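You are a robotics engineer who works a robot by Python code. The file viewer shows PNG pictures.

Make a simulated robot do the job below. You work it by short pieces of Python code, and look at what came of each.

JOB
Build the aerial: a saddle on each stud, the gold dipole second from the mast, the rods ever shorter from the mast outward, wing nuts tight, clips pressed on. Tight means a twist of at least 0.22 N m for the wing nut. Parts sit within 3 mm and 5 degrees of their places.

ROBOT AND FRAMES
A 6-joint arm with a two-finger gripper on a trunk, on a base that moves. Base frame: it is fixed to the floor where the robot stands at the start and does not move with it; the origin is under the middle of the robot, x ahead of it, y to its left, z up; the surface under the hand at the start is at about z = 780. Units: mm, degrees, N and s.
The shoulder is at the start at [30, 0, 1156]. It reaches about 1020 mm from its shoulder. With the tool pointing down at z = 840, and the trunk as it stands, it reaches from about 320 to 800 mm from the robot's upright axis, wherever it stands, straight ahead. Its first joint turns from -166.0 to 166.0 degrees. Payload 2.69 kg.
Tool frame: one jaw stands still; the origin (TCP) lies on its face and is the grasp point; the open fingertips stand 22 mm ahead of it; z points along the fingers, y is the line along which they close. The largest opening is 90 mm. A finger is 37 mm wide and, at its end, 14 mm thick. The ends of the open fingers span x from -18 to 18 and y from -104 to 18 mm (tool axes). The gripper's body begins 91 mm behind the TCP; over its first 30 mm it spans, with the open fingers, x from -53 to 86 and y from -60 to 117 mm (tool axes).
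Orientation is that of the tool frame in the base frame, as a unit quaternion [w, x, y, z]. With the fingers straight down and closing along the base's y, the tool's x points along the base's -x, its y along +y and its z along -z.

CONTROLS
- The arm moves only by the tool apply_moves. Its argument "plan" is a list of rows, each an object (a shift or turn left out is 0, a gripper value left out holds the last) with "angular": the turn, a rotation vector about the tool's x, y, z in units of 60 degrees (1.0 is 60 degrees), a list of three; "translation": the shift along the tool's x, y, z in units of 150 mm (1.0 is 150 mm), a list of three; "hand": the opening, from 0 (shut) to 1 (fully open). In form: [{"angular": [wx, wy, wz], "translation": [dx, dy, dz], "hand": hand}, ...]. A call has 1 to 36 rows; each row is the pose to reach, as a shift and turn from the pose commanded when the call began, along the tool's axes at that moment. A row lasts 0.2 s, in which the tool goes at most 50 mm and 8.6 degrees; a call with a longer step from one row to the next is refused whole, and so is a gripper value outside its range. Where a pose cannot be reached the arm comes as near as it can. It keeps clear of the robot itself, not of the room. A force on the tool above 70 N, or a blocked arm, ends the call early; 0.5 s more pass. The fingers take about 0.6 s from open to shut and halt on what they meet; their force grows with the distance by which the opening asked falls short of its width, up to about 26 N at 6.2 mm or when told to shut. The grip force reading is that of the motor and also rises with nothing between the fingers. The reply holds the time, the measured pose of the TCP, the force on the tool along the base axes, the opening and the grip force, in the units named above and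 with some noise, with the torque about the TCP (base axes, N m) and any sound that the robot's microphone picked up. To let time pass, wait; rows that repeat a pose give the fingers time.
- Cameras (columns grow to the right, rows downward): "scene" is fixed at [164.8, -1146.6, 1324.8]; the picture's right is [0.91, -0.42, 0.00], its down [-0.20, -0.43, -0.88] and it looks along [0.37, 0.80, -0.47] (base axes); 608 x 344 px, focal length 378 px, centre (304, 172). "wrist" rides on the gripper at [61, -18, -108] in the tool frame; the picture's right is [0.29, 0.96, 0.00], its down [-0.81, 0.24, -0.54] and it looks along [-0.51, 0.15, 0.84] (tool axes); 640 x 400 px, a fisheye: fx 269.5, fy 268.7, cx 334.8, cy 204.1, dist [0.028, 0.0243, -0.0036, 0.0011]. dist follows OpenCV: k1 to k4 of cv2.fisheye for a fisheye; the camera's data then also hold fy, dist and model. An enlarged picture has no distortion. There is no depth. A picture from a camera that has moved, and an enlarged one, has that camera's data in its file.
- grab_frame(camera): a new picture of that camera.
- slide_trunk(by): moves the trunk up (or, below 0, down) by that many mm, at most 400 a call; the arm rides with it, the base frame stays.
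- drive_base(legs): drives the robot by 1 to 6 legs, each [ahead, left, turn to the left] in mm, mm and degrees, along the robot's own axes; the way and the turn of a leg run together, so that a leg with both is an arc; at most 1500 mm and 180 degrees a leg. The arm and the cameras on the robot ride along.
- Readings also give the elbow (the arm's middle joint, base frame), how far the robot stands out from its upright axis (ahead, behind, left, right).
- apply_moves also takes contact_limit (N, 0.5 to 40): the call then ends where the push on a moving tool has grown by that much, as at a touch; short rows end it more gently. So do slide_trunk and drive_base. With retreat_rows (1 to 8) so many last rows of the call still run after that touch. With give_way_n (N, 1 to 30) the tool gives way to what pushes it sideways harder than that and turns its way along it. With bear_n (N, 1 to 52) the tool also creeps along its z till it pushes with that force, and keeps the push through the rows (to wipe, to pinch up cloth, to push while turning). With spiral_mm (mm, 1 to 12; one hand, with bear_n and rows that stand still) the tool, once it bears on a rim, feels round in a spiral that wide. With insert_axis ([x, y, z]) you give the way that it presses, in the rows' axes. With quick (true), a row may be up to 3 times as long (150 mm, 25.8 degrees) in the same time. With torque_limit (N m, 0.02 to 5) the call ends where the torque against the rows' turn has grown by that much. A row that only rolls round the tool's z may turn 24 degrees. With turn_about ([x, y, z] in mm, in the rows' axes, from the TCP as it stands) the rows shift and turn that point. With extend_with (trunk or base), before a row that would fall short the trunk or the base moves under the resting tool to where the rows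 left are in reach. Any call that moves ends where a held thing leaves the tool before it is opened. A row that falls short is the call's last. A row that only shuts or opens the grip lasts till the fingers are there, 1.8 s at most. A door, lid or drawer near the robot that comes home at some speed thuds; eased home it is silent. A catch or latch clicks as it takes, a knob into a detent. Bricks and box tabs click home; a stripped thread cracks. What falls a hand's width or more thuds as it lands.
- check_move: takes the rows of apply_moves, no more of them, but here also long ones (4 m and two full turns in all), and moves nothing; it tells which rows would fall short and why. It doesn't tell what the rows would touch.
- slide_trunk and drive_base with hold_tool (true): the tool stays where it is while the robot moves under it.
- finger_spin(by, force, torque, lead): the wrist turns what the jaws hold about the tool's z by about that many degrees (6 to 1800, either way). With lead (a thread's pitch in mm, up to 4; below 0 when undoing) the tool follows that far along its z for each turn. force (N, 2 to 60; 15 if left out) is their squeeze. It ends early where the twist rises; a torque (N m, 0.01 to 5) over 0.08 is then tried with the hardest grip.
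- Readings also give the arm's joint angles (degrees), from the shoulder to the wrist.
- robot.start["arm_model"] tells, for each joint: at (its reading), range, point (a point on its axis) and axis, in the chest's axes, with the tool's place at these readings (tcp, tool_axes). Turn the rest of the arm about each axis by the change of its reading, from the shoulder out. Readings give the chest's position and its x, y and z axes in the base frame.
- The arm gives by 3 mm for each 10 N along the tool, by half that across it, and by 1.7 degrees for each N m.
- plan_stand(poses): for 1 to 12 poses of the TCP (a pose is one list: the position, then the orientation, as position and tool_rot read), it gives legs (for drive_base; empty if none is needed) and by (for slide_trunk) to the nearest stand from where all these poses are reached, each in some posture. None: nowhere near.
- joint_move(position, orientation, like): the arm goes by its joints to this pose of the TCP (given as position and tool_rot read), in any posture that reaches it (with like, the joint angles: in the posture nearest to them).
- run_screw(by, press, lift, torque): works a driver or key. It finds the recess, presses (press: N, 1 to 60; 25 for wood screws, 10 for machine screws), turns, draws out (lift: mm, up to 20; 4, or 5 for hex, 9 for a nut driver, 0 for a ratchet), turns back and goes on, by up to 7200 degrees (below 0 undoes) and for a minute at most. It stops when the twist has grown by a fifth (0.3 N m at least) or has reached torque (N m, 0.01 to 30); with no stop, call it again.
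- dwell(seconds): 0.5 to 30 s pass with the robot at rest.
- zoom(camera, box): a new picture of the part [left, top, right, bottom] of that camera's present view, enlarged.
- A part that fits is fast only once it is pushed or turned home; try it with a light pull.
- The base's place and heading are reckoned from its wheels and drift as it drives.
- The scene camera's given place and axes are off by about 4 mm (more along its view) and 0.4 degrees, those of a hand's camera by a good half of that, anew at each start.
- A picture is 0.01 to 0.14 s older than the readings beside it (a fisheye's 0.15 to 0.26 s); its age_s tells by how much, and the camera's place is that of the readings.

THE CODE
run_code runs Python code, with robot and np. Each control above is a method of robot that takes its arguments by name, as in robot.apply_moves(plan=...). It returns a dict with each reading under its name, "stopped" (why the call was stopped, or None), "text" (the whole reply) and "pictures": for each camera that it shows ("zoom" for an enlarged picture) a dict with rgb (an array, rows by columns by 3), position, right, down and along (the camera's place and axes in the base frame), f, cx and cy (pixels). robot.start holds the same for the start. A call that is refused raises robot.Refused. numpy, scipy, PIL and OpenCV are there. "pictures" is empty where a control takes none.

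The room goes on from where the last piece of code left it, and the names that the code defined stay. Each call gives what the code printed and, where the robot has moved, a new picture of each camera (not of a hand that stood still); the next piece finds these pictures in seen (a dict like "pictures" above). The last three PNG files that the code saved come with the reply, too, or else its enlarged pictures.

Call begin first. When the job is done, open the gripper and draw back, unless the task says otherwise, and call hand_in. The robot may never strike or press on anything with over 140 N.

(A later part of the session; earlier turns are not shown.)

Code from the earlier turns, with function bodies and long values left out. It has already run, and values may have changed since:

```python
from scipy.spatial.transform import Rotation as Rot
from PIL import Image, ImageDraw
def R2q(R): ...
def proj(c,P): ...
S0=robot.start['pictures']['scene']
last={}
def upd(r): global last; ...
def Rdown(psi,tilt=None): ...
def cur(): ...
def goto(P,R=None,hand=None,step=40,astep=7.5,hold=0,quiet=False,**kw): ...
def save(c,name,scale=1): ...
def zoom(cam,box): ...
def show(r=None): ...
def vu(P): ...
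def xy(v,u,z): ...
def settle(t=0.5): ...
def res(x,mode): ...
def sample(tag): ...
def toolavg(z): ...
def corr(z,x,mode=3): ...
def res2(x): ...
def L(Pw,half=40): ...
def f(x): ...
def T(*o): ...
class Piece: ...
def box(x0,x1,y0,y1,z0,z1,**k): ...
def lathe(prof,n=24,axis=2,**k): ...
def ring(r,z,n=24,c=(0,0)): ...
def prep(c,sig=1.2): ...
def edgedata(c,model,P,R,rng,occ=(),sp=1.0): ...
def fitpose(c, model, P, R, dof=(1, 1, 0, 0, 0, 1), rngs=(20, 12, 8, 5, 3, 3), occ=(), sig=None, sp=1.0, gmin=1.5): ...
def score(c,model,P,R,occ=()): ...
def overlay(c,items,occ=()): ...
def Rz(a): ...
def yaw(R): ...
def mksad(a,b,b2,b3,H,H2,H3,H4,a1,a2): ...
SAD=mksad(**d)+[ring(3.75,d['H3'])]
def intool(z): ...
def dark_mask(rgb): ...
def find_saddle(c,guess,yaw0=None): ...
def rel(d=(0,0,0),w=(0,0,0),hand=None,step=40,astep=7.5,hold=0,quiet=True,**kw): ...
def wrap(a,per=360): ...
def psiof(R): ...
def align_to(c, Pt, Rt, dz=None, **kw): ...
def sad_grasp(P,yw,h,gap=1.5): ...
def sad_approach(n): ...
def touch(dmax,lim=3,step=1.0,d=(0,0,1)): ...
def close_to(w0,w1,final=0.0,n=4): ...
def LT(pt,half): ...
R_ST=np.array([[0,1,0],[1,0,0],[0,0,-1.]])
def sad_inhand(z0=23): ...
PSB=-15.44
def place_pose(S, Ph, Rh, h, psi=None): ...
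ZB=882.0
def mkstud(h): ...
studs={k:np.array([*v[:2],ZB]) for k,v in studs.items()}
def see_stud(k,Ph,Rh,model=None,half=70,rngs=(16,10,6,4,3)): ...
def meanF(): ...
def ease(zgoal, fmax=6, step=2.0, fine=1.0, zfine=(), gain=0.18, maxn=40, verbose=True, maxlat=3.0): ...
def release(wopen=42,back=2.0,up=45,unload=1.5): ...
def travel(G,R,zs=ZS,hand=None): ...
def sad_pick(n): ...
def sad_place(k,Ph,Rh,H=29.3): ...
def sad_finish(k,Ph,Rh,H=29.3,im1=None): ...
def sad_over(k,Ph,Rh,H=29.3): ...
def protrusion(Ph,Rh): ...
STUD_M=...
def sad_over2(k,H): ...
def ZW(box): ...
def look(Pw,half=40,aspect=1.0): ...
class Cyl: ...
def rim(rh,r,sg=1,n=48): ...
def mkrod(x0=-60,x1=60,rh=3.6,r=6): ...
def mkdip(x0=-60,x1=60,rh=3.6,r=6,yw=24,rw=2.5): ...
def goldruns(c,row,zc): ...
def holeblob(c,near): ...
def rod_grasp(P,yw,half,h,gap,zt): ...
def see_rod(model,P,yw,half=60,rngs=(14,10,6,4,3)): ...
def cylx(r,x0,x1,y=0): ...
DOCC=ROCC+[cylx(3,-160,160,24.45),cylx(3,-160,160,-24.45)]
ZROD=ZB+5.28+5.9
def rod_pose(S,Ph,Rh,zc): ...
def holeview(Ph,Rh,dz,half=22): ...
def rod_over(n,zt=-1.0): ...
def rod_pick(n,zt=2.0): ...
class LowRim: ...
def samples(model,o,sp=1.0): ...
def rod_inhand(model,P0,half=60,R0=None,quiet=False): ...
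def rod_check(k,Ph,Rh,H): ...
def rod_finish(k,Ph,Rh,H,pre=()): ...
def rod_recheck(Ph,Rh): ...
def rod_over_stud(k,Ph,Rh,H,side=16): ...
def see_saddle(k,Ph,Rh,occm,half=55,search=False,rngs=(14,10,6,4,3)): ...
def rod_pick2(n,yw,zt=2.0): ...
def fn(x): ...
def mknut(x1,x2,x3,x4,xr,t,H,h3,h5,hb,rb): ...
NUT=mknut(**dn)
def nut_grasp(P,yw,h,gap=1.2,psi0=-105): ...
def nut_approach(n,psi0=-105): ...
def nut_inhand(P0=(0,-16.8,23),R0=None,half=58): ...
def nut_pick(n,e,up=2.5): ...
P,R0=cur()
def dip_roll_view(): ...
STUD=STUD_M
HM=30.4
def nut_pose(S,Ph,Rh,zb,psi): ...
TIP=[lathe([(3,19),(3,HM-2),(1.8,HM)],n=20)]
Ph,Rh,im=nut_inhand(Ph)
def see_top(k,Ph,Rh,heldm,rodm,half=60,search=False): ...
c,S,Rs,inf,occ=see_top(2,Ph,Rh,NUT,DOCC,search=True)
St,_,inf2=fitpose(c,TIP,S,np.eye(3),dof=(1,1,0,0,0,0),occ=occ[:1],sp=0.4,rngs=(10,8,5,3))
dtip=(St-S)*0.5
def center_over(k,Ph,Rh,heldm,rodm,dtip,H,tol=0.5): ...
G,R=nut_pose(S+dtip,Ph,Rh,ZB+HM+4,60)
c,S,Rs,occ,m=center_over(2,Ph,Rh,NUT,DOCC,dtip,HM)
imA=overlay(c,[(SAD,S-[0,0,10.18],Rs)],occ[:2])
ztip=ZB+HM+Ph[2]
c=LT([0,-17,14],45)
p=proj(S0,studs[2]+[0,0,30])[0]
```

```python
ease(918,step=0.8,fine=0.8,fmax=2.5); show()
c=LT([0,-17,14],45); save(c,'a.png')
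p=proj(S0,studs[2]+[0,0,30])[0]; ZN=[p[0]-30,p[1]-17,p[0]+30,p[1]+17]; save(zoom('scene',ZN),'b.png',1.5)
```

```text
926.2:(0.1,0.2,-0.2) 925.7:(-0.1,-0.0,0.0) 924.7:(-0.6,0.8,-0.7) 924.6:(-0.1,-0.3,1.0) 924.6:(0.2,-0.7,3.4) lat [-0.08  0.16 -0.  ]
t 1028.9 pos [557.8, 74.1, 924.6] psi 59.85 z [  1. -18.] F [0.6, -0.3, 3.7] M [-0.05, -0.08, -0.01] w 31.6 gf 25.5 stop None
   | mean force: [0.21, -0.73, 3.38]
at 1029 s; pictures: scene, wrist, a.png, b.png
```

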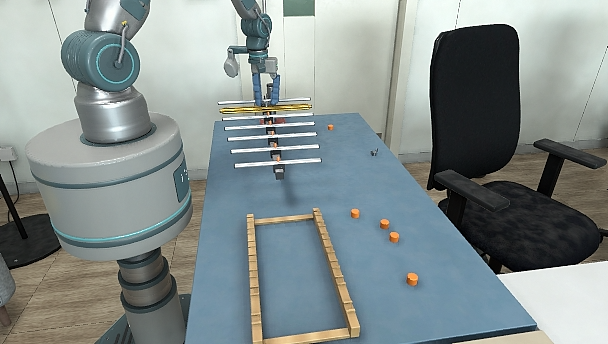

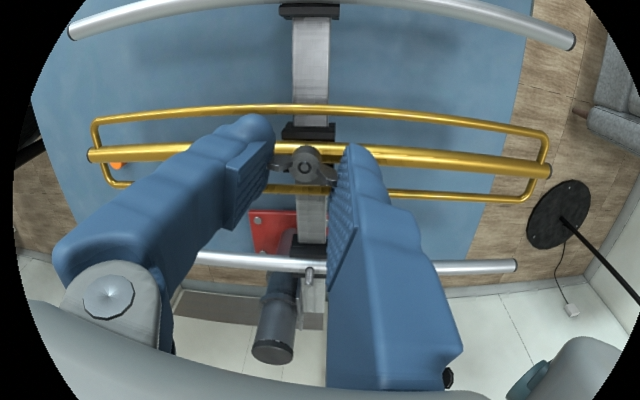

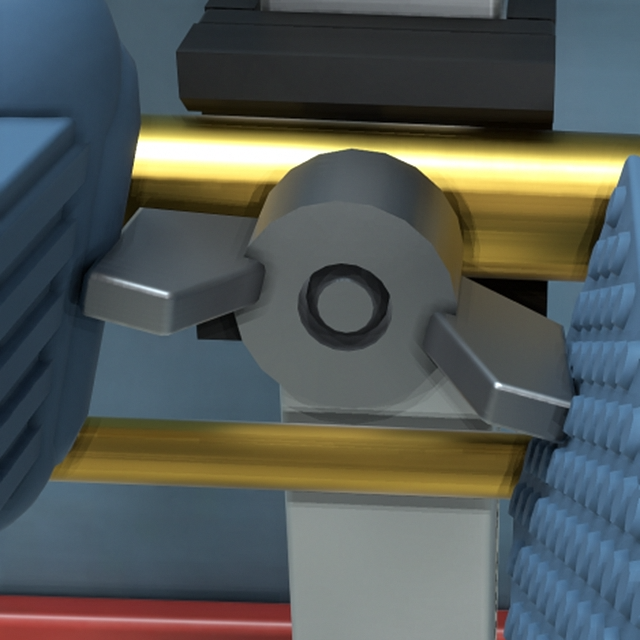

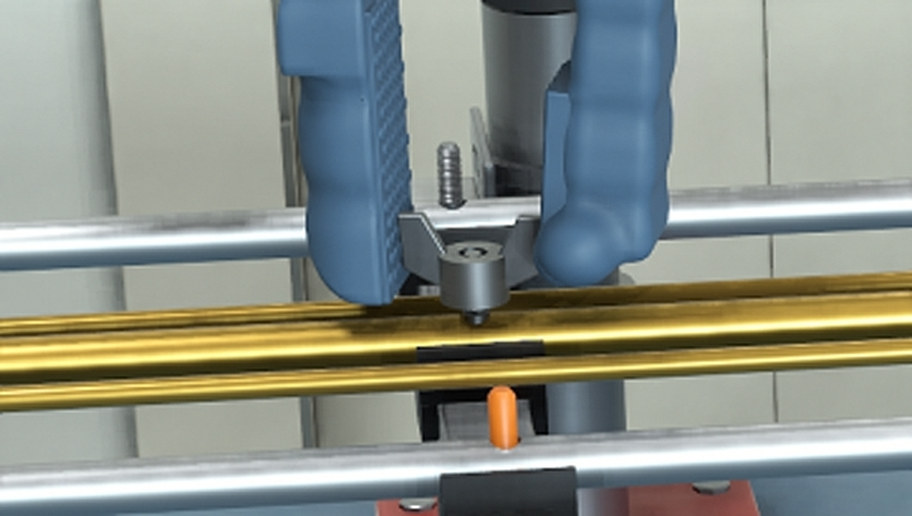

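```python
def axis_torque(pt,n=4):
    # mean twist about the upright axis through tool point pt; positive resists a clockwise turn
    Ms=[];Fs=[]
    for i in range(n):
        settle(0.5); Ms.append(last['moment']); Fs.append(meanF())
    M=np.mean(Ms,0);F=np.mean(Fs,0); r=cur()[1]@np.array(pt)/1000
    return (M-np.cross(r,F))[2],F
def turn(deg,pt,lead=0.0,shift=(0,0,0),astep=6,hand=None,hold=1,**kw):
    R=cur()[1]; dn=R.T@np.array([0,0,-1.]); n=int(np.ceil(abs(deg)/astep)); rows=[]
    for i in list(range(1,n+1))+[n]*hold:
        row={'angular':list(map(float,dn*deg*i/n/60)),'translation':list(map(float,(dn*lead*deg/360+np.array(shift))*i/n/150))}
        if hand is not None: row['hand']=hand
        rows.append(row)
    r=upd(robot.apply_moves(plan=rows,turn_about=[float(x) for x in pt],**kw))
    ex=[l for l in r['text'].split('\n') if not l.startswith(('clock','position','tool_rot','force:','moment','width','grasp_force','joint angles','elbow','joints allow','trunk travel','robot x','stands out','chest ','mean force'))]
    if ex: print('   |',ex)
    return r
def stroke(pt,total,seg=30,lead=1.0,fz=2.0,tlim=0.12,tstop=0.1):
    done=0; T,F=axis_torque(pt,1)
    while done<total-0.5:
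        R=cur()[1]; Fl=np.array([F[0],F[1],0]); sh=Fl*0.13 if np.linalg.norm(Fl)>1 else np.zeros(3)
        sh=np.clip(sh,-1,1)+np.array([0,0,np.clip((F[2]-fz)*0.22,-0.6,1.0)])
        p0=psiof(R); d=min(seg,total-done); r=turn(d,pt,lead,R.T@sh,torque_limit=tlim)
        T,F=axis_torque(pt,2); done+=d if not r['stopped'] else wrap(p0-psiof(cur()[1]))
        P,R=cur(); print('psi %.1f'%psiof(R),'axis',vu(P+R@pt),'F',F,'T %.3f'%T,'w',last['width'],'j7',last['joint angles'][6])
        if r['stopped'] or T>tstop or np.hypot(F[0],F[1])>12: return False
    return True
PT=Ph+Rh@[0,0,10]
stroke(PT,180)
c=LT([0,-17,14],45); save(c,'a.png'); save(zoom('scene',ZN),'b.png',1.5)
```

```text
psi 29.9 axis [530.49 218.78 912.41] F [-1.42 -2.88  4.74] T 0.031 w 31.6 j7 0.1
psi -0.2 axis [531.07 217.62 911.18] F [-0.56  1.91  1.28] T -0.002 w 31.6 j7 28.5
psi -30.3 axis [530.45 217.32 909.83] F [-1.82  0.98  1.45] T -0.056 w 31.6 j7 56.6
psi -60.3 axis [530.29 218.   911.73] F [0.71 0.94 1.44] T -0.005 w 31.6 j7 84.8
psi -90.2 axis [530.84 218.45 909.83] F [2.02 1.43 3.77] T 0.018 w 31.6 j7 113.3
psi -120.4 axis [530.16 219.61 910.52] F [ 2.65  1.74 -0.66] T -0.005 w 31.6 j7 143.1
at 1044 s; pictures: scene, wrist, a.png, b.png
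```

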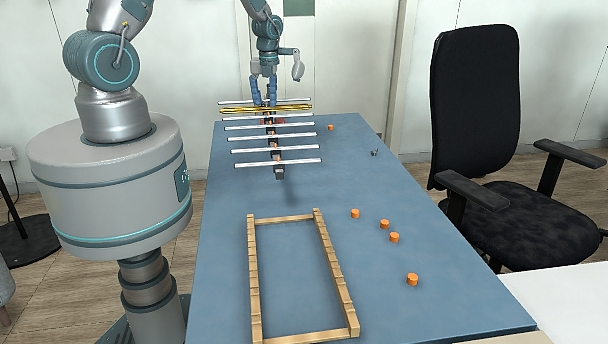

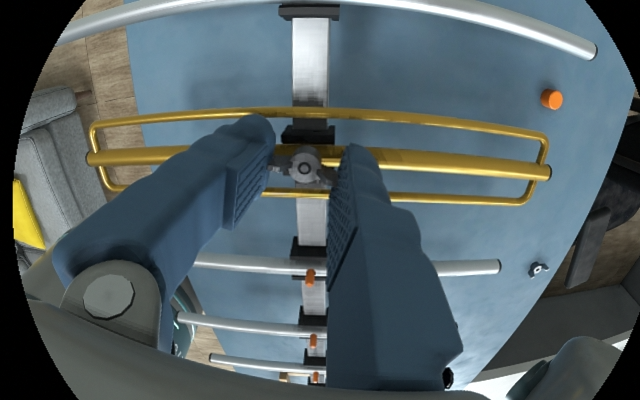

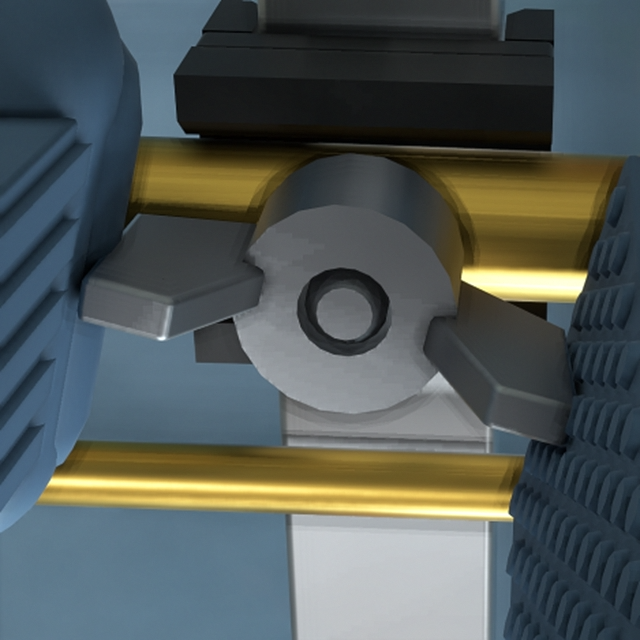

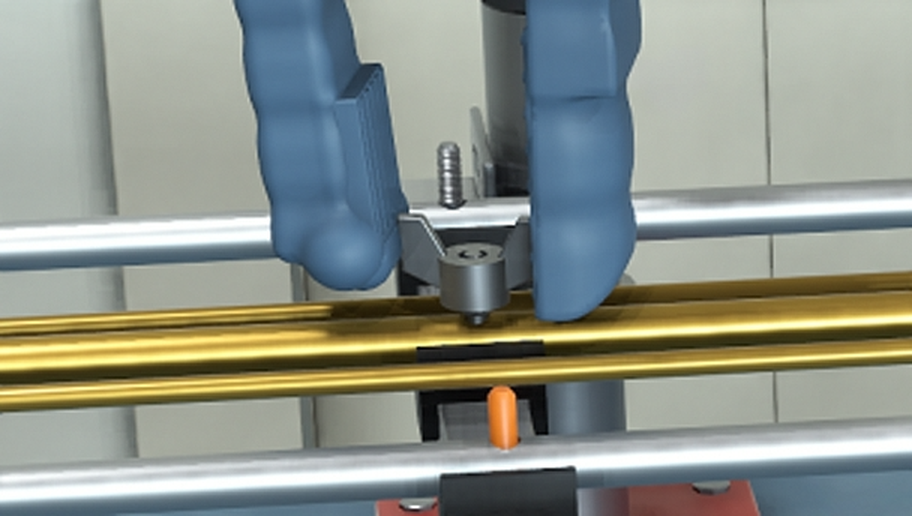

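```python
def nut_see(P0,half=58,R0=None):
    # nut on the stud, upright; pose in the tool frame
    c=LT([P0[0],P0[1],P0[2]-11],half); ct=intool(c); best=None
    Rup=c['Rt'].T@Rdown(psiof(c['Rt']))@R_ST
    for a0 in(0,-5,5):
      for dx,dy in[(0,0),(0,1.5),(0,-1.5),(1.5,0),(-1.5,0)]:
        P,R,inf=fitpose(ct,NUT,np.array(P0)+[dx,dy,0],Rz(a0)@Rup,dof=(1,1,1,0,0,1),rngs=(14,10,6,4,3),sig=(3,3,0.7,3,3,8))
        if best is None or inf['inl']>best[2]['inl']: best=(P,R,inf)
      if best[2]['inl']>0.62: break
    P,R,inf=best; a_=np.degrees(Rot.from_matrix(R@Rup.T).as_rotvec())[2]
    return P,a_,inf['inl'],overlay(ct,[(NUT,P,R)])
def swing_back(Ph,deg=180,up=1.0):
    rel(hand=43/90,hold=3); rel([0,3.5,-up],hold=1)
    Pn=Ph+[0,-3.5,up]; pt=Pn+[0,0,-10]
    r=turn(-deg/2,pt,astep=7.5,hold=0,contact_limit=5); assert not r['stopped']
    r=turn(-deg/2,pt,astep=7.5,contact_limit=5); assert not r['stopped']
    settle(); return Pn
Pn=swing_back(Ph,up=1.5); show()
P,a_,q,im=nut_see(Pn); print(P,a_,q); Image.fromarray(im).save('a.png'); save(zoom('scene',ZN),'b.png',1.5)
```

```text
t 1051.7 pos [553.6, 78.0, 925.6] psi 59.85 z [ -8. -18.] F [0.2, 0.0, -1.0] M [-0.01, -0.02, 0.02] w 42.6 gf 0.0 stop None
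   | mean force: [-0.17, -0.19, -0.14]
[  1.73 -20.78  24.32] -0.8790139328173909 0.75
at 1052 s; pictures: scene, wrist, a.png, b.png
```

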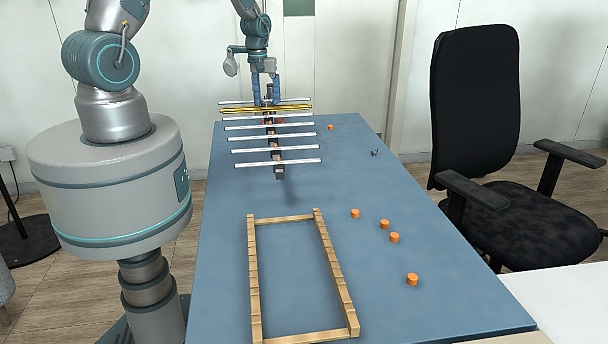

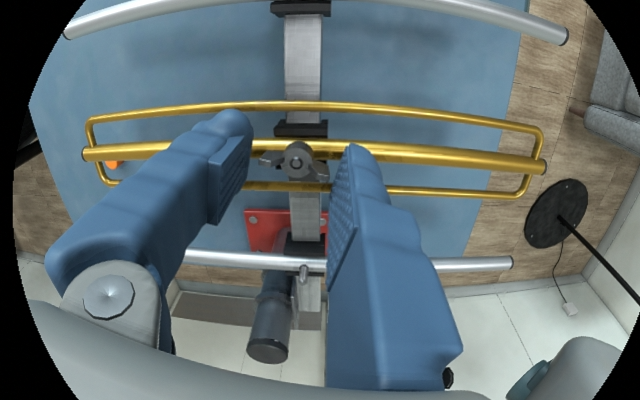

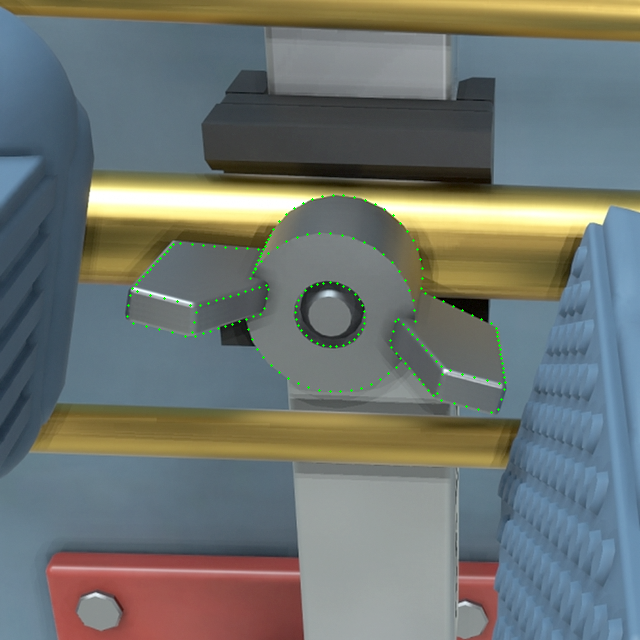

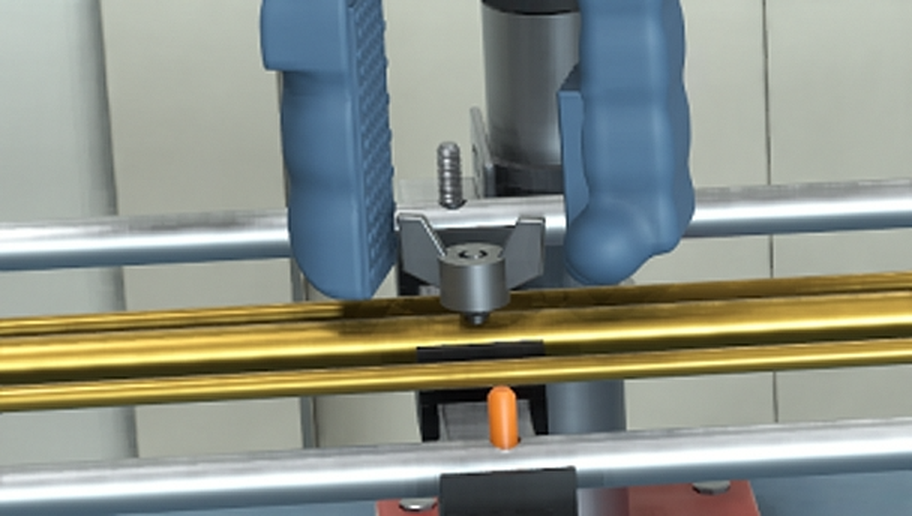

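```python
NT=np.array([0.5,-16.9,24.5])
def regrip(P,a_,level=True):
    R=cur()[1]; Rt=Rdown(psiof(R)-a_); dR=R.T@Rt if level else Rz(a_)
    rel(P-dR@NT,np.degrees(Rot.from_matrix(dR).as_rotvec()),hold=1); settle()
    close_to(43,31,n=5); settle()
    assert 29.5<last['width']<34.5, last['width']
    for i in range(3):
        F=meanF(); Fl=np.array([F[0],F[1],0])
        if np.linalg.norm(Fl)<2: break
        rel(cur()[1].T@np.clip(Fl*0.13,-1,1),hold=4)
    P2,a2,q,im=nut_see(NT+[0,0.4,0]); print('regrip',P2,round(a2,1),q,'w',last['width'],'F',meanF())
    assert q>0.45
    return P2
def stroke(pt,total,seg=45,lead=1.0,fz=1.5,tlim=0.12,tstop=0.1):
    done=0; T,F=axis_torque(pt,1); out=[]; ok=True
    while done<total-0.5:
        R=cur()[1]; Fl=np.array([F[0],F[1],0]); sh=Fl*0.13 if np.linalg.norm(Fl)>1 else np.zeros(3)
        sh=np.clip(sh,-1,1)+np.array([0,0,np.clip((F[2]-fz)*0.2,-0.5,1.0)])
        p0=psiof(R); d=min(seg,total-done); r=turn(d,pt,lead,R.T@sh,torque_limit=tlim)
        T,F=axis_torque(pt,2); done+=d if not r['stopped'] else wrap(p0-psiof(cur()[1]))
        P,R=cur(); out.append('psi %.0f z %.1f F(%.1f,%.1f,%.1f) T %.2f'%(psiof(R),(P+R@pt)[2],*F,T))
        if r['stopped'] or T>tstop or np.hypot(F[0],F[1])>12: ok=False; break
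    print(' | '.join(out),'w',last['width'])
    return ok
nst=1
for i in range(3):
    Ph=regrip(P,a_); PT=Ph+[0,0,-10]
    ok=stroke(PT,wrap(psiof(cur()[1])+120-180)+180); nst+=1
    if not ok: break
    Pn=swing_back(Ph,up=0.3); P,a_,q,im=nut_see(Pn); print('back',P,round(a_,1),q); assert q>0.45
print('strokes',nst); save(LT([0,-17,14],45),'a.png'); save(zoom('scene',ZN),'b.png',1.5)
```

```text
regrip [  0.38 -16.4   24.51] 1.3 0.69 w 31.8 F [ 0.9  -1.55  0.82]
psi 16 z 911.4 F(0.2,-1.4,-0.0) T -0.03 | psi -29 z 909.6 F(-0.9,5.0,0.2) T -0.01 | psi -74 z 910.6 F(0.2,0.8,-0.2) T -0.04 | psi -119 z 910.5 F(-0.1,-0.9,1.5) T 0.00 | psi -120 z 910.5 F(0.2,-1.7,1.5) T 0.05 w 31.8
back [  0.93 -20.02  24.22] 1.0 0.74
regrip [ -0.05 -16.4   25.22] -0.4 0.66 w 32.5 F [ 0.58 -1.65  1.55]
psi 14 z 910.9 F(0.6,-0.3,1.4) T -0.03 | psi -31 z 910.2 F(1.3,2.8,0.6) T 0.00 | psi -76 z 909.8 F(1.2,-2.7,1.2) T -0.01 | psi -120 z 909.3 F(0.5,-1.6,1.1) T -0.04 w 32.1
back [  0.29 -19.8   23.72] -0.3 0.75
regrip [  1.12 -16.39  24.41] -0.3 0.67 w 32.2 F [ 1.35 -1.16 -0.04]
psi 15 z 911.3 F(0.6,-1.5,1.2) T -0.01 | psi -30 z 910.4 F(-1.0,4.1,0.9) T 0.02 | psi -75 z 910.2 F(4.2,1.8,0.6) T 0.03 | psi -119 z 909.5 F(2.0,1.8,1.1) T -0.02 w 32.4
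back [  1.58 -20.23  23.59] -0.1 0.73
strokes 4
at 1131 s; pictures: scene, wrist, a.png, b.png
```

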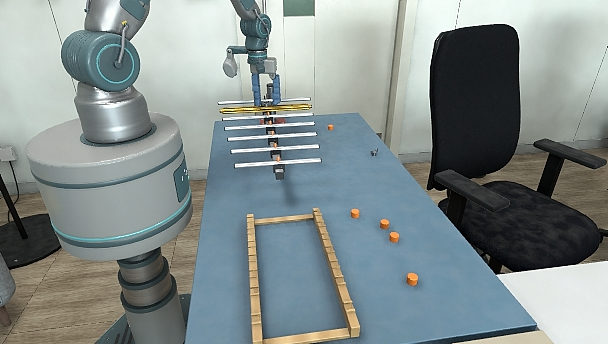

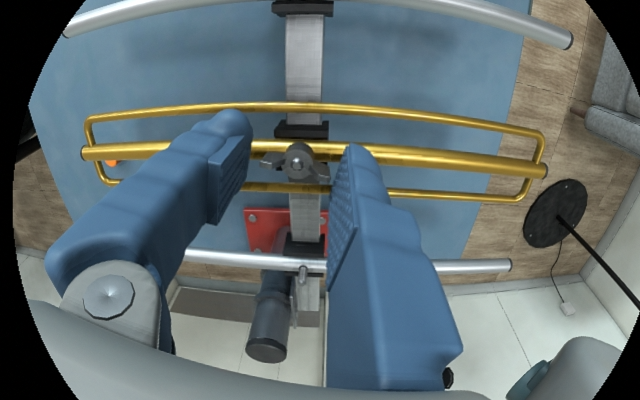

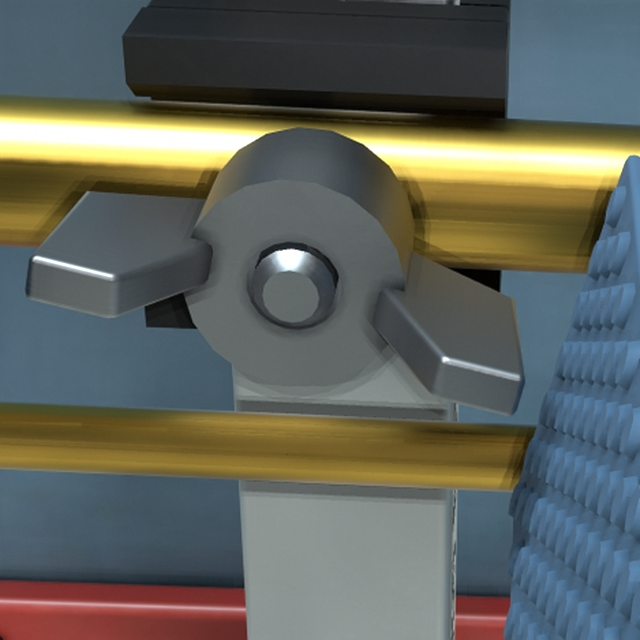

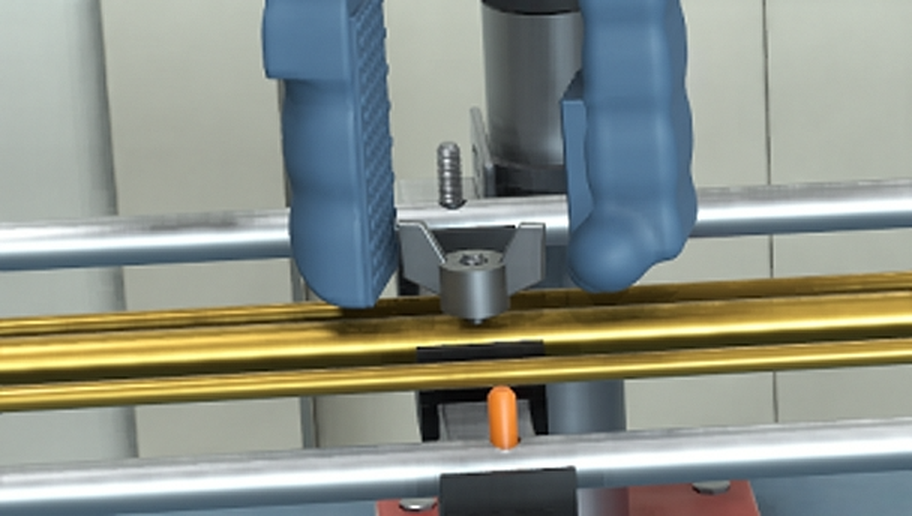

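```python
for i in range(6):
    Ph=regrip(P,a_); PT=Ph+[0,0,-10]
    ok=stroke(PT,wrap(psiof(cur()[1])+120-180)+180,seg=30); nst+=1
    if not ok: break
    Pn=swing_back(Ph,up=0.3); P,a_,q,im=nut_see(Pn); print('back',P,round(a_,1),q); assert q>0.45
print('strokes',nst); save(LT([0,-17,14],45),'a.png'); save(zoom('scene',ZN),'b.png',1.5)
```

```text
regrip [  0.37 -16.33  24.73] -0.6 0.69 w 32.3 F [ 1.2  -0.64  0.  ]
psi 30 z 910.4 F(-3.3,1.4,1.3) T 0.02 | psi 0 z 910.5 F(-1.4,2.0,-0.1) T 0.01 | psi -30 z 911.4 F(-1.4,5.3,0.5) T 0.01 | psi -60 z 910.1 F(1.7,2.0,0.1) T 0.00 | psi -90 z 909.7 F(1.8,-0.5,3.0) T -0.00 | psi -120 z 909.8 F(2.1,2.6,1.1) T 0.02 w 32.3
back [ -0.66 -20.81  25.28] -1.1 0.74
regrip [  0.06 -16.38  25.65] 0.2 0.74 w 32.2 F [-0.3  -0.39  0.16]
psi 32 z 907.4 F(0.3,-0.7,1.2) T -0.03 | psi 1 z 907.0 F(0.8,-4.0,1.5) T -0.00 | psi -29 z 908.4 F(-1.4,0.1,1.5) T -0.04 | psi -59 z 907.5 F(-2.3,-1.7,2.2) T 0.03 | psi -88 z 907.3 F(-2.4,-3.3,-0.1) T 0.00 | psi -118 z 907.3 F(-0.5,-2.2,1.2) T -0.03 | psi -120 z 907.3 F(-1.7,2.1,1.2) T 0.04 w 32.2
back [ -1.13 -20.89  24.56] -0.6 0.67
regrip [  0.78 -16.37  24.34] 0.4 0.72 w 31.9 F [ 0.59 -1.08  0.06]
psi 30 z 907.7 F(-0.9,0.7,1.4) T -0.03 | psi 0 z 907.8 F(-2.1,2.7,-0.1) T -0.00 | psi -30 z 907.1 F(2.1,-1.8,-0.1) T -0.06 | psi -59 z 906.7 F(-2.5,1.2,1.3) T -0.03 | psi -90 z 907.9 F(0.9,0.1,0.1) T 0.00 | psi -120 z 908.2 F(0.7,-2.2,1.6) T -0.01 | psi -120 z 908.2 F(0.6,-4.6,1.9) T -0.01 w 31.9
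back [  1.32 -19.04  23.49] -0.1 0.69
regrip [ -0.2  -16.39  25.04] -0.4 0.72 w 32.2 F [ 1.03 -1.1   1.13]
psi 30 z 907.5 F(2.3,-1.4,-0.2) T -0.03 | psi -0 z 906.7 F(0.4,-2.2,1.6) T -0.02 | psi -30 z 906.6 F(-1.6,5.7,0.7) T 0.01 | psi -60 z 906.1 F(-1.2,-0.7,1.4) T 0.02 | psi -90 z 906.0 F(-2.2,-0.3,-0.1) T 0.03 | psi -120 z 906.2 F(0.1,-2.3,1.2) T 0.05 w 32.2
back [ -1.16 -20.37  24.89] -1.7 0.72
regrip [  1.04 -16.31  24.38] -0.2 0.75 w 32.2 F [ 1.37 -1.29  0.06]
   | ['stopped in row 3: the torque grew by the amount asked; the commanded pose is now the measured one']
psi 50 z 906.7 F(0.5,-1.9,-0.2) T -0.03 w 32.2
strokes 9
at 1260 s; pictures: scene, wrist, a.png, b.png
```

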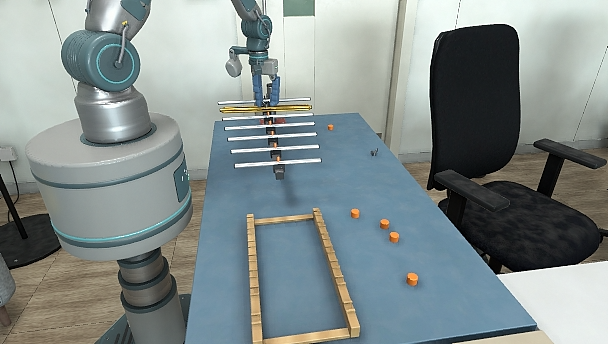

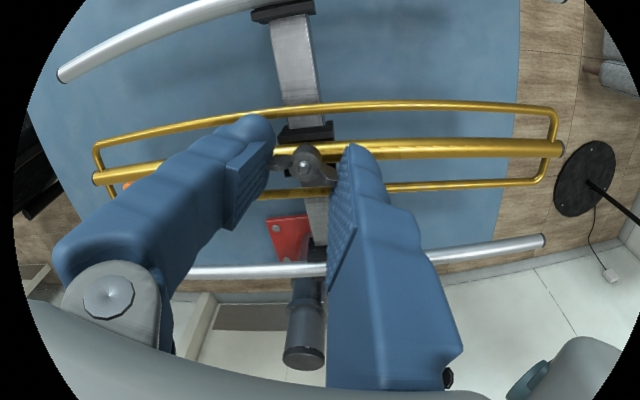

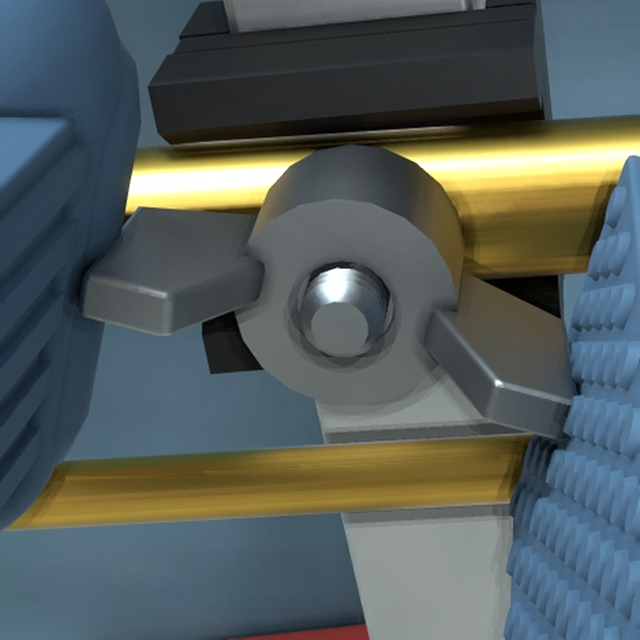

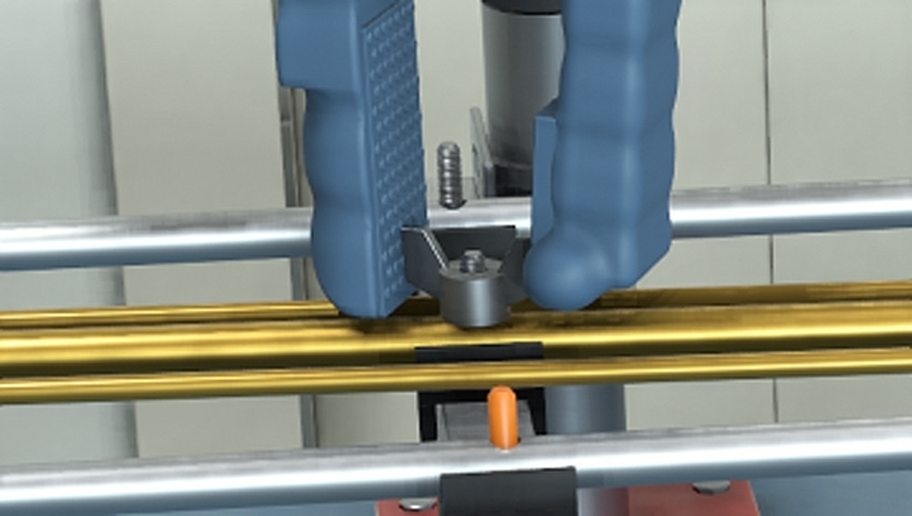

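```python
def tighten(pt,goal=0.30,step=2.0,maxdeg=60,lo=-125):
    done=0
    T,F=axis_torque(pt,2)
    while done<maxdeg and psiof(cur()[1])>lo:
        R=cur()[1]; Fl=np.array([F[0],F[1],0]); sh=np.clip(Fl*0.1,-0.6,0.6) if np.linalg.norm(Fl)>2 else np.zeros(3)
        st=step if T<0.2 else step/2
        turn(st,pt,1.0,R.T@sh); done+=st; T,F=axis_torque(pt,3)
        print('%.0f: psi %.1f T %.3f F %s w %.1f'%(done,psiof(cur()[1]),T,F.round(1),last['width']))
        if T>=goal:
            T,F=axis_torque(pt,8); print('   held: T %.3f'%T)
            if T>=goal-0.02: return True
        if last['width']<30.5: print('grip closing'); return False
    return False
tighten(PT,maxdeg=24)
P,a_,q,im=nut_see(Ph); print(P,a_,q); Image.fromarray(im).save('a.png')
```

```text
2: psi 48.3 T 0.053 F [ 0.4 -3.   0.1] w 32.2
4: psi 46.4 T 0.041 F [2.4 0.6 0.1] w 32.2
6: psi 44.6 T 0.056 F [ 1.3 -0.2 -0.1] w 32.2
8: psi 42.7 T 0.080 F [ 2.1  0.  -0.1] w 32.2
10: psi 40.3 T 0.064 F [ 1.4 -0.3 -0.2] w 32.2
12: psi 38.5 T 0.089 F [-1.3  2.  -0.1] w 32.2
14: psi 36.6 T 0.057 F [ 1.8  0.9 -0.2] w 32.2
16: psi 34.3 T -0.009 F [0.9 0.4 1.2] w 32.2
18: psi 32.4 T 0.076 F [1.2 0.4 1.5] w 32.2
20: psi 30.5 T 0.069 F [-2.7  1.4  4.3] w 32.2
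22: psi 28.1 T 0.063 F [-2.5 -0.3  2.2] w 32.2
24: psi 26.2 T 0.023 F [-0.8 -2.7  2. ] w 32.2
[  1.49 -16.09  23.04] -1.889270974517583 0.73
at 1286 s; pictures: scene, wrist, a.png
```

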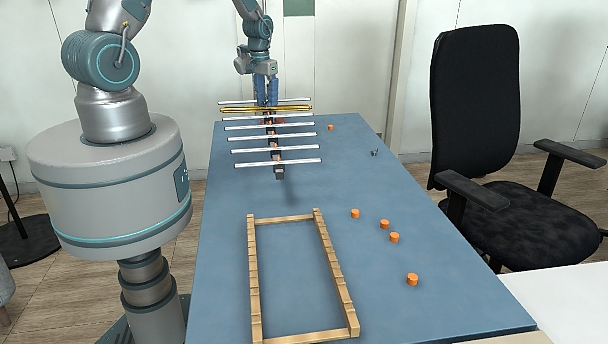

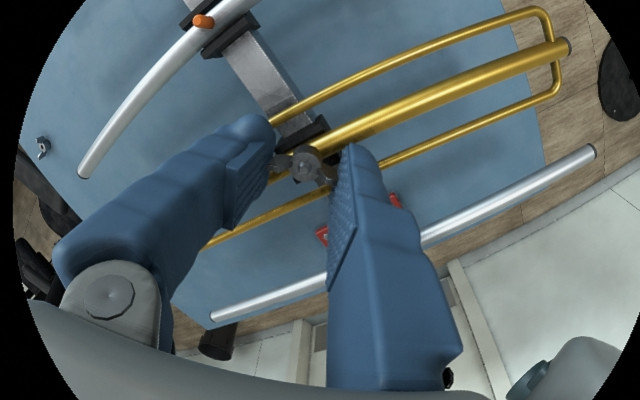

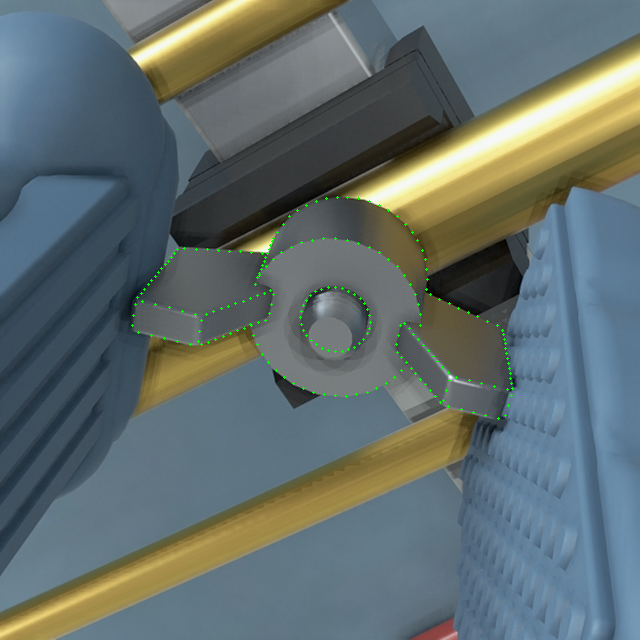

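```python
tighten(PT,step=5,maxdeg=100)
P,a_,q,im=nut_see(Ph); print(P,a_,q); Image.fromarray(im).save('a.png')
```

```text
5: psi 21.6 T 0.076 F [1.1 0.1 1.2] w 32.2
10: psi 16.4 T 0.047 F [2.4 0.2 1.1] w 32.2
15: psi 11.7 T 0.059 F [ 1.6 -0.6  0.8] w 32.2
20: psi 6.4 T 0.043 F [ 1.4 -0.1  1.2] w 32.2
25: psi 1.4 T 0.049 F [ 1.7 -0.4  0.1] w 31.6
30: psi -3.7 T 0.052 F [-2.4  1.2 -0. ] w 31.6
35: psi -8.7 T 0.003 F [ 2.4 -1.4  0.2] w 31.1
40: psi -13.8 T -0.015 F [-1.5 -2.4  0.1] w 30.9
45: psi -18.6 T -0.090 F [-0.7 -3.2  0.1] w 29.3
grip closing
[  0.71 -14.92  22.14] -7.467143188281715 0.45
at 1307 s; pictures: scene, wrist, a.png
```

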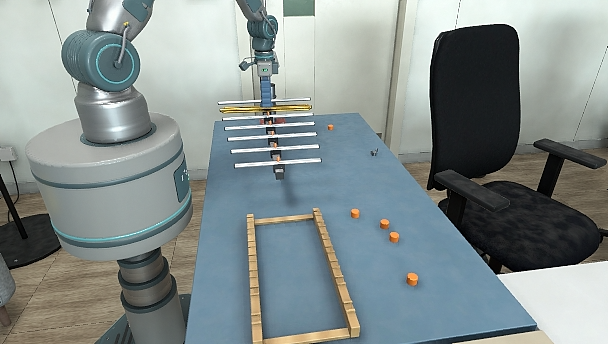

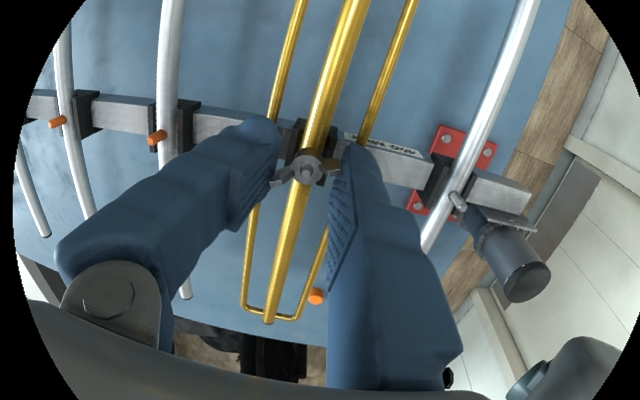

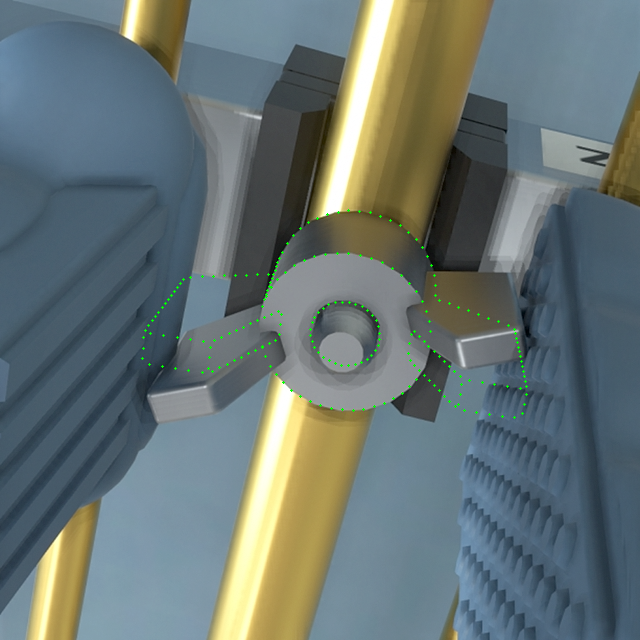

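```python
def nut_see_any(P0,angles,half=62,zsig=0.7):
    c=LT([P0[0],P0[1],P0[2]-11],half); ct=intool(c); best=None
    Rup=c['Rt'].T@Rdown(psiof(c['Rt']))@R_ST
    for a0 in angles:
      for dx,dy in[(0,0),(0,1.5),(0,-1.5),(1.5,0),(-1.5,0)]:
        P,R,inf=fitpose(ct,NUT,np.array(P0)+[dx,dy,0],Rz(a0)@Rup,dof=(1,1,1,0,0,1),rngs=(14,10,6,4,3),sig=(3,3,zsig,3,3,8))
        if best is None or inf['inl']>best[2]['inl']: best=(P,R,inf)
    P,R,inf=best; a_=np.degrees(Rot.from_matrix(R@Rup.T).as_rotvec())[2]
    az=wrap(psiof(c['Rt'])+90-a_,180)
    return P,a_,az,inf['inl'],overlay(ct,[(NUT,P,R)]),c
rel(hand=43/90,hold=3); rel([0,5,-1.5],hold=1); settle()
P,a_,az,q,im,c=nut_see_any([0.7,-20.3,24.5],range(-45,-10,5)); print(P,a_,az,q)
assert q>0.55
psi_t=wrap(az-16-60,180)+60; print('target psi',psi_t)
d=psi_t-psiof(cur()[1]); rel(P-[0.5,-20.5,24.5],hold=1); P=np.array([0.5,-20.5,24.5])
r=turn(-d,P+[0,0,-10],astep=7.5,contact_limit=5); settle(); show()
P,a_,az,q,im2,c=nut_see_any(P,[a_+d-4,a_+d,a_+d+4]); print(P,a_,az,q)
Image.fromarray(np.hstack([im,im2])).save('a.png'); save(zoom('scene',ZN),'b.png',1.5)
```

```text
[  1.11 -21.16  25.  ] -28.427027764321547 -80.2254507624238 0.78
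target psi 83.7745492375762
t 1314.1 pos [550.1, 68.1, 920.7] psi 83.52 z [14. -4.] F [0.2, 0.1, 0.0] M [0.0, 0.0, 0.03] w 43.1 gf 0.1 stop None
   | mean force: [0.08, 0.11, -0.17]
[  0.38 -20.35  23.32] 73.63260501959246 -80.12282445687325 0.64
at 1314 s; pictures: scene, wrist, a.png, b.png
```

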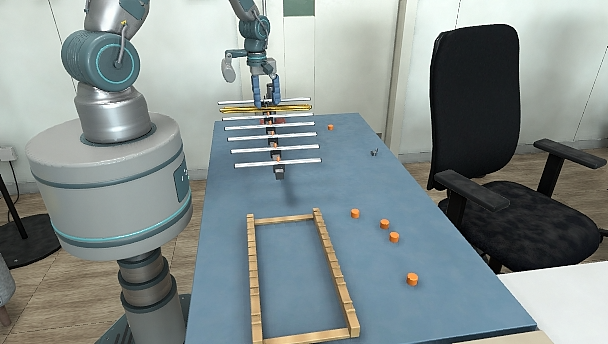

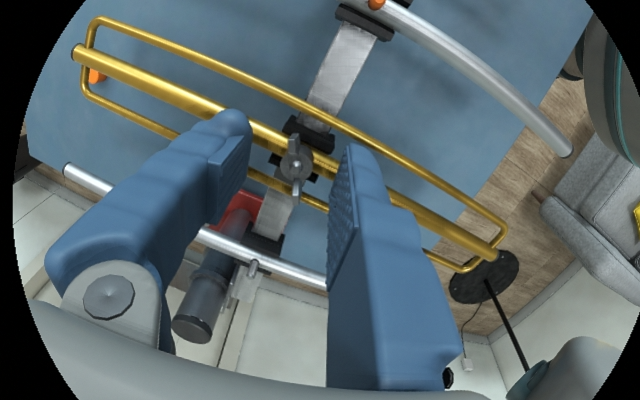

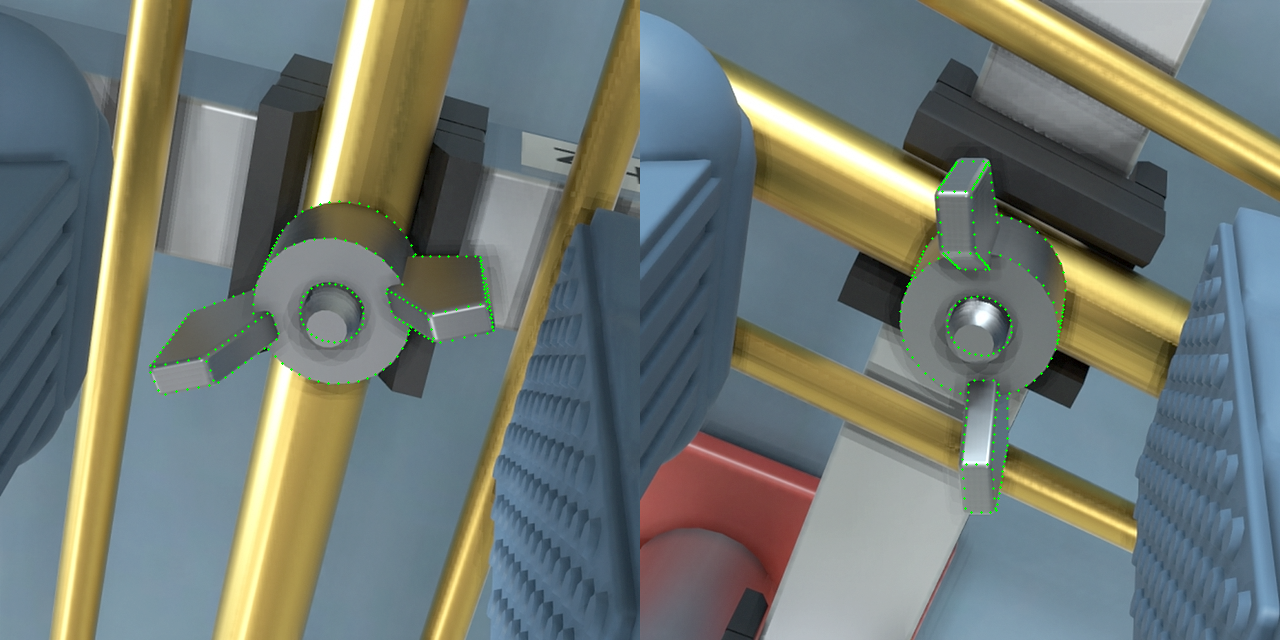

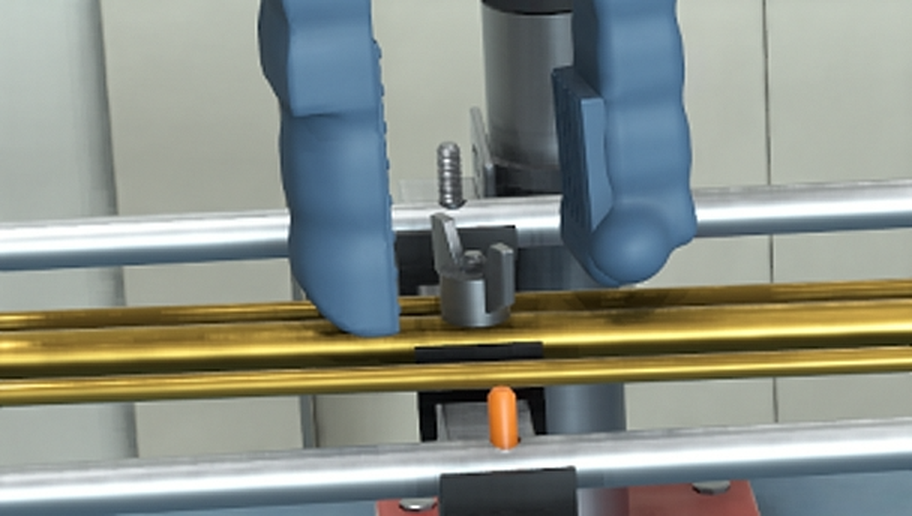

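```python
NS=np.array([0,-9.3,24.3])
rel(P-NS,step=4,hold=1,contact_limit=4); close_to(43,19,final=18,n=5); settle(); show()
P,a_,az,q,im,c=nut_see_any(NS,[a_],half=50); print(P,a_,az,q)
def tighten2(pt,goal=0.30,step=5.0,maxdeg=60,lo=-135):
    done=0; T,F=axis_torque(pt,2)
    while done<maxdeg and psiof(cur()[1])>lo:
        R=cur()[1]; Fl=np.array([F[0],F[1],0]); sh=np.clip(Fl*0.1,-0.6,0.6) if np.linalg.norm(Fl)>2 else np.zeros(3)
        if F[2]>2: sh[2]=0.3
        st=step if T<0.2 else step/2
        turn(st,pt,1.0,R.T@sh); done+=st; T,F=axis_torque(pt,3)
        print('%.0f: psi %.1f T %.3f F %s w %.1f gf %.1f'%(done,psiof(cur()[1]),T,F.round(1),last['width'],last['grasp_force']))
        if T>=goal:
            T,F=axis_torque(pt,8); print('   held: T %.3f'%T)
            if T>=goal-0.02: return True
        if last['width']>24 or np.linalg.norm(F)>14: print('check'); return False
    return False
PT=P+[0,0,-14]
tighten2(PT,maxdeg=45)
P,a_,az,q,im2,c=nut_see_any(P,[70,64,58,52],half=50); print(P,a_,az,q)
Image.fromarray(np.hstack([im,im2])).save('a.png')
```

```text
t 1318.4 pos [562.0, 66.8, 922.9] psi 83.52 z [15. -8.] F [0.6, -0.3, 0.0] M [0.0, -0.01, -0.02] w 17.8 gf 0.1 stop None
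   | mean force: [-0.15, 0.13, 0.22]
[ 0.55 -9.48 24.27] 73.47337056971314 -79.92314376893984 0.61
5: psi 79.0 T -0.004 F [ 0.  -0.2 -0.1] w 17.8 gf 0.0
10: psi 74.2 T 0.005 F [ 0.1 -0.2  0.1] w 17.8 gf 0.1
15: psi 68.8 T 0.085 F [-2.   1.4  0.7] w 18.6 gf 2.0
20: psi 64.0 T 0.127 F [-2.6  1.   1. ] w 18.3 gf 2.6
25: psi 58.8 T 0.144 F [-2.9  0.7  1.1] w 18.8 gf 2.8
30: psi 53.7 T 0.147 F [-2.2  1.3  0.9] w 18.7 gf 3.6
35: psi 48.8 T 0.172 F [-1.   3.6 -0.1] w 19.2 gf 3.8
40: psi 43.8 T 0.159 F [0.2 4.3 0.6] w 18.7 gf 4.5
45: psi 38.9 T 0.143 F [1.8 1.6 1.1] w 19.2 gf 5.8
[  2.67 -10.2   24.62] 56.138959398666394 72.71648118793863 0.63
at 1338 s; pictures: scene, wrist, a.png
```

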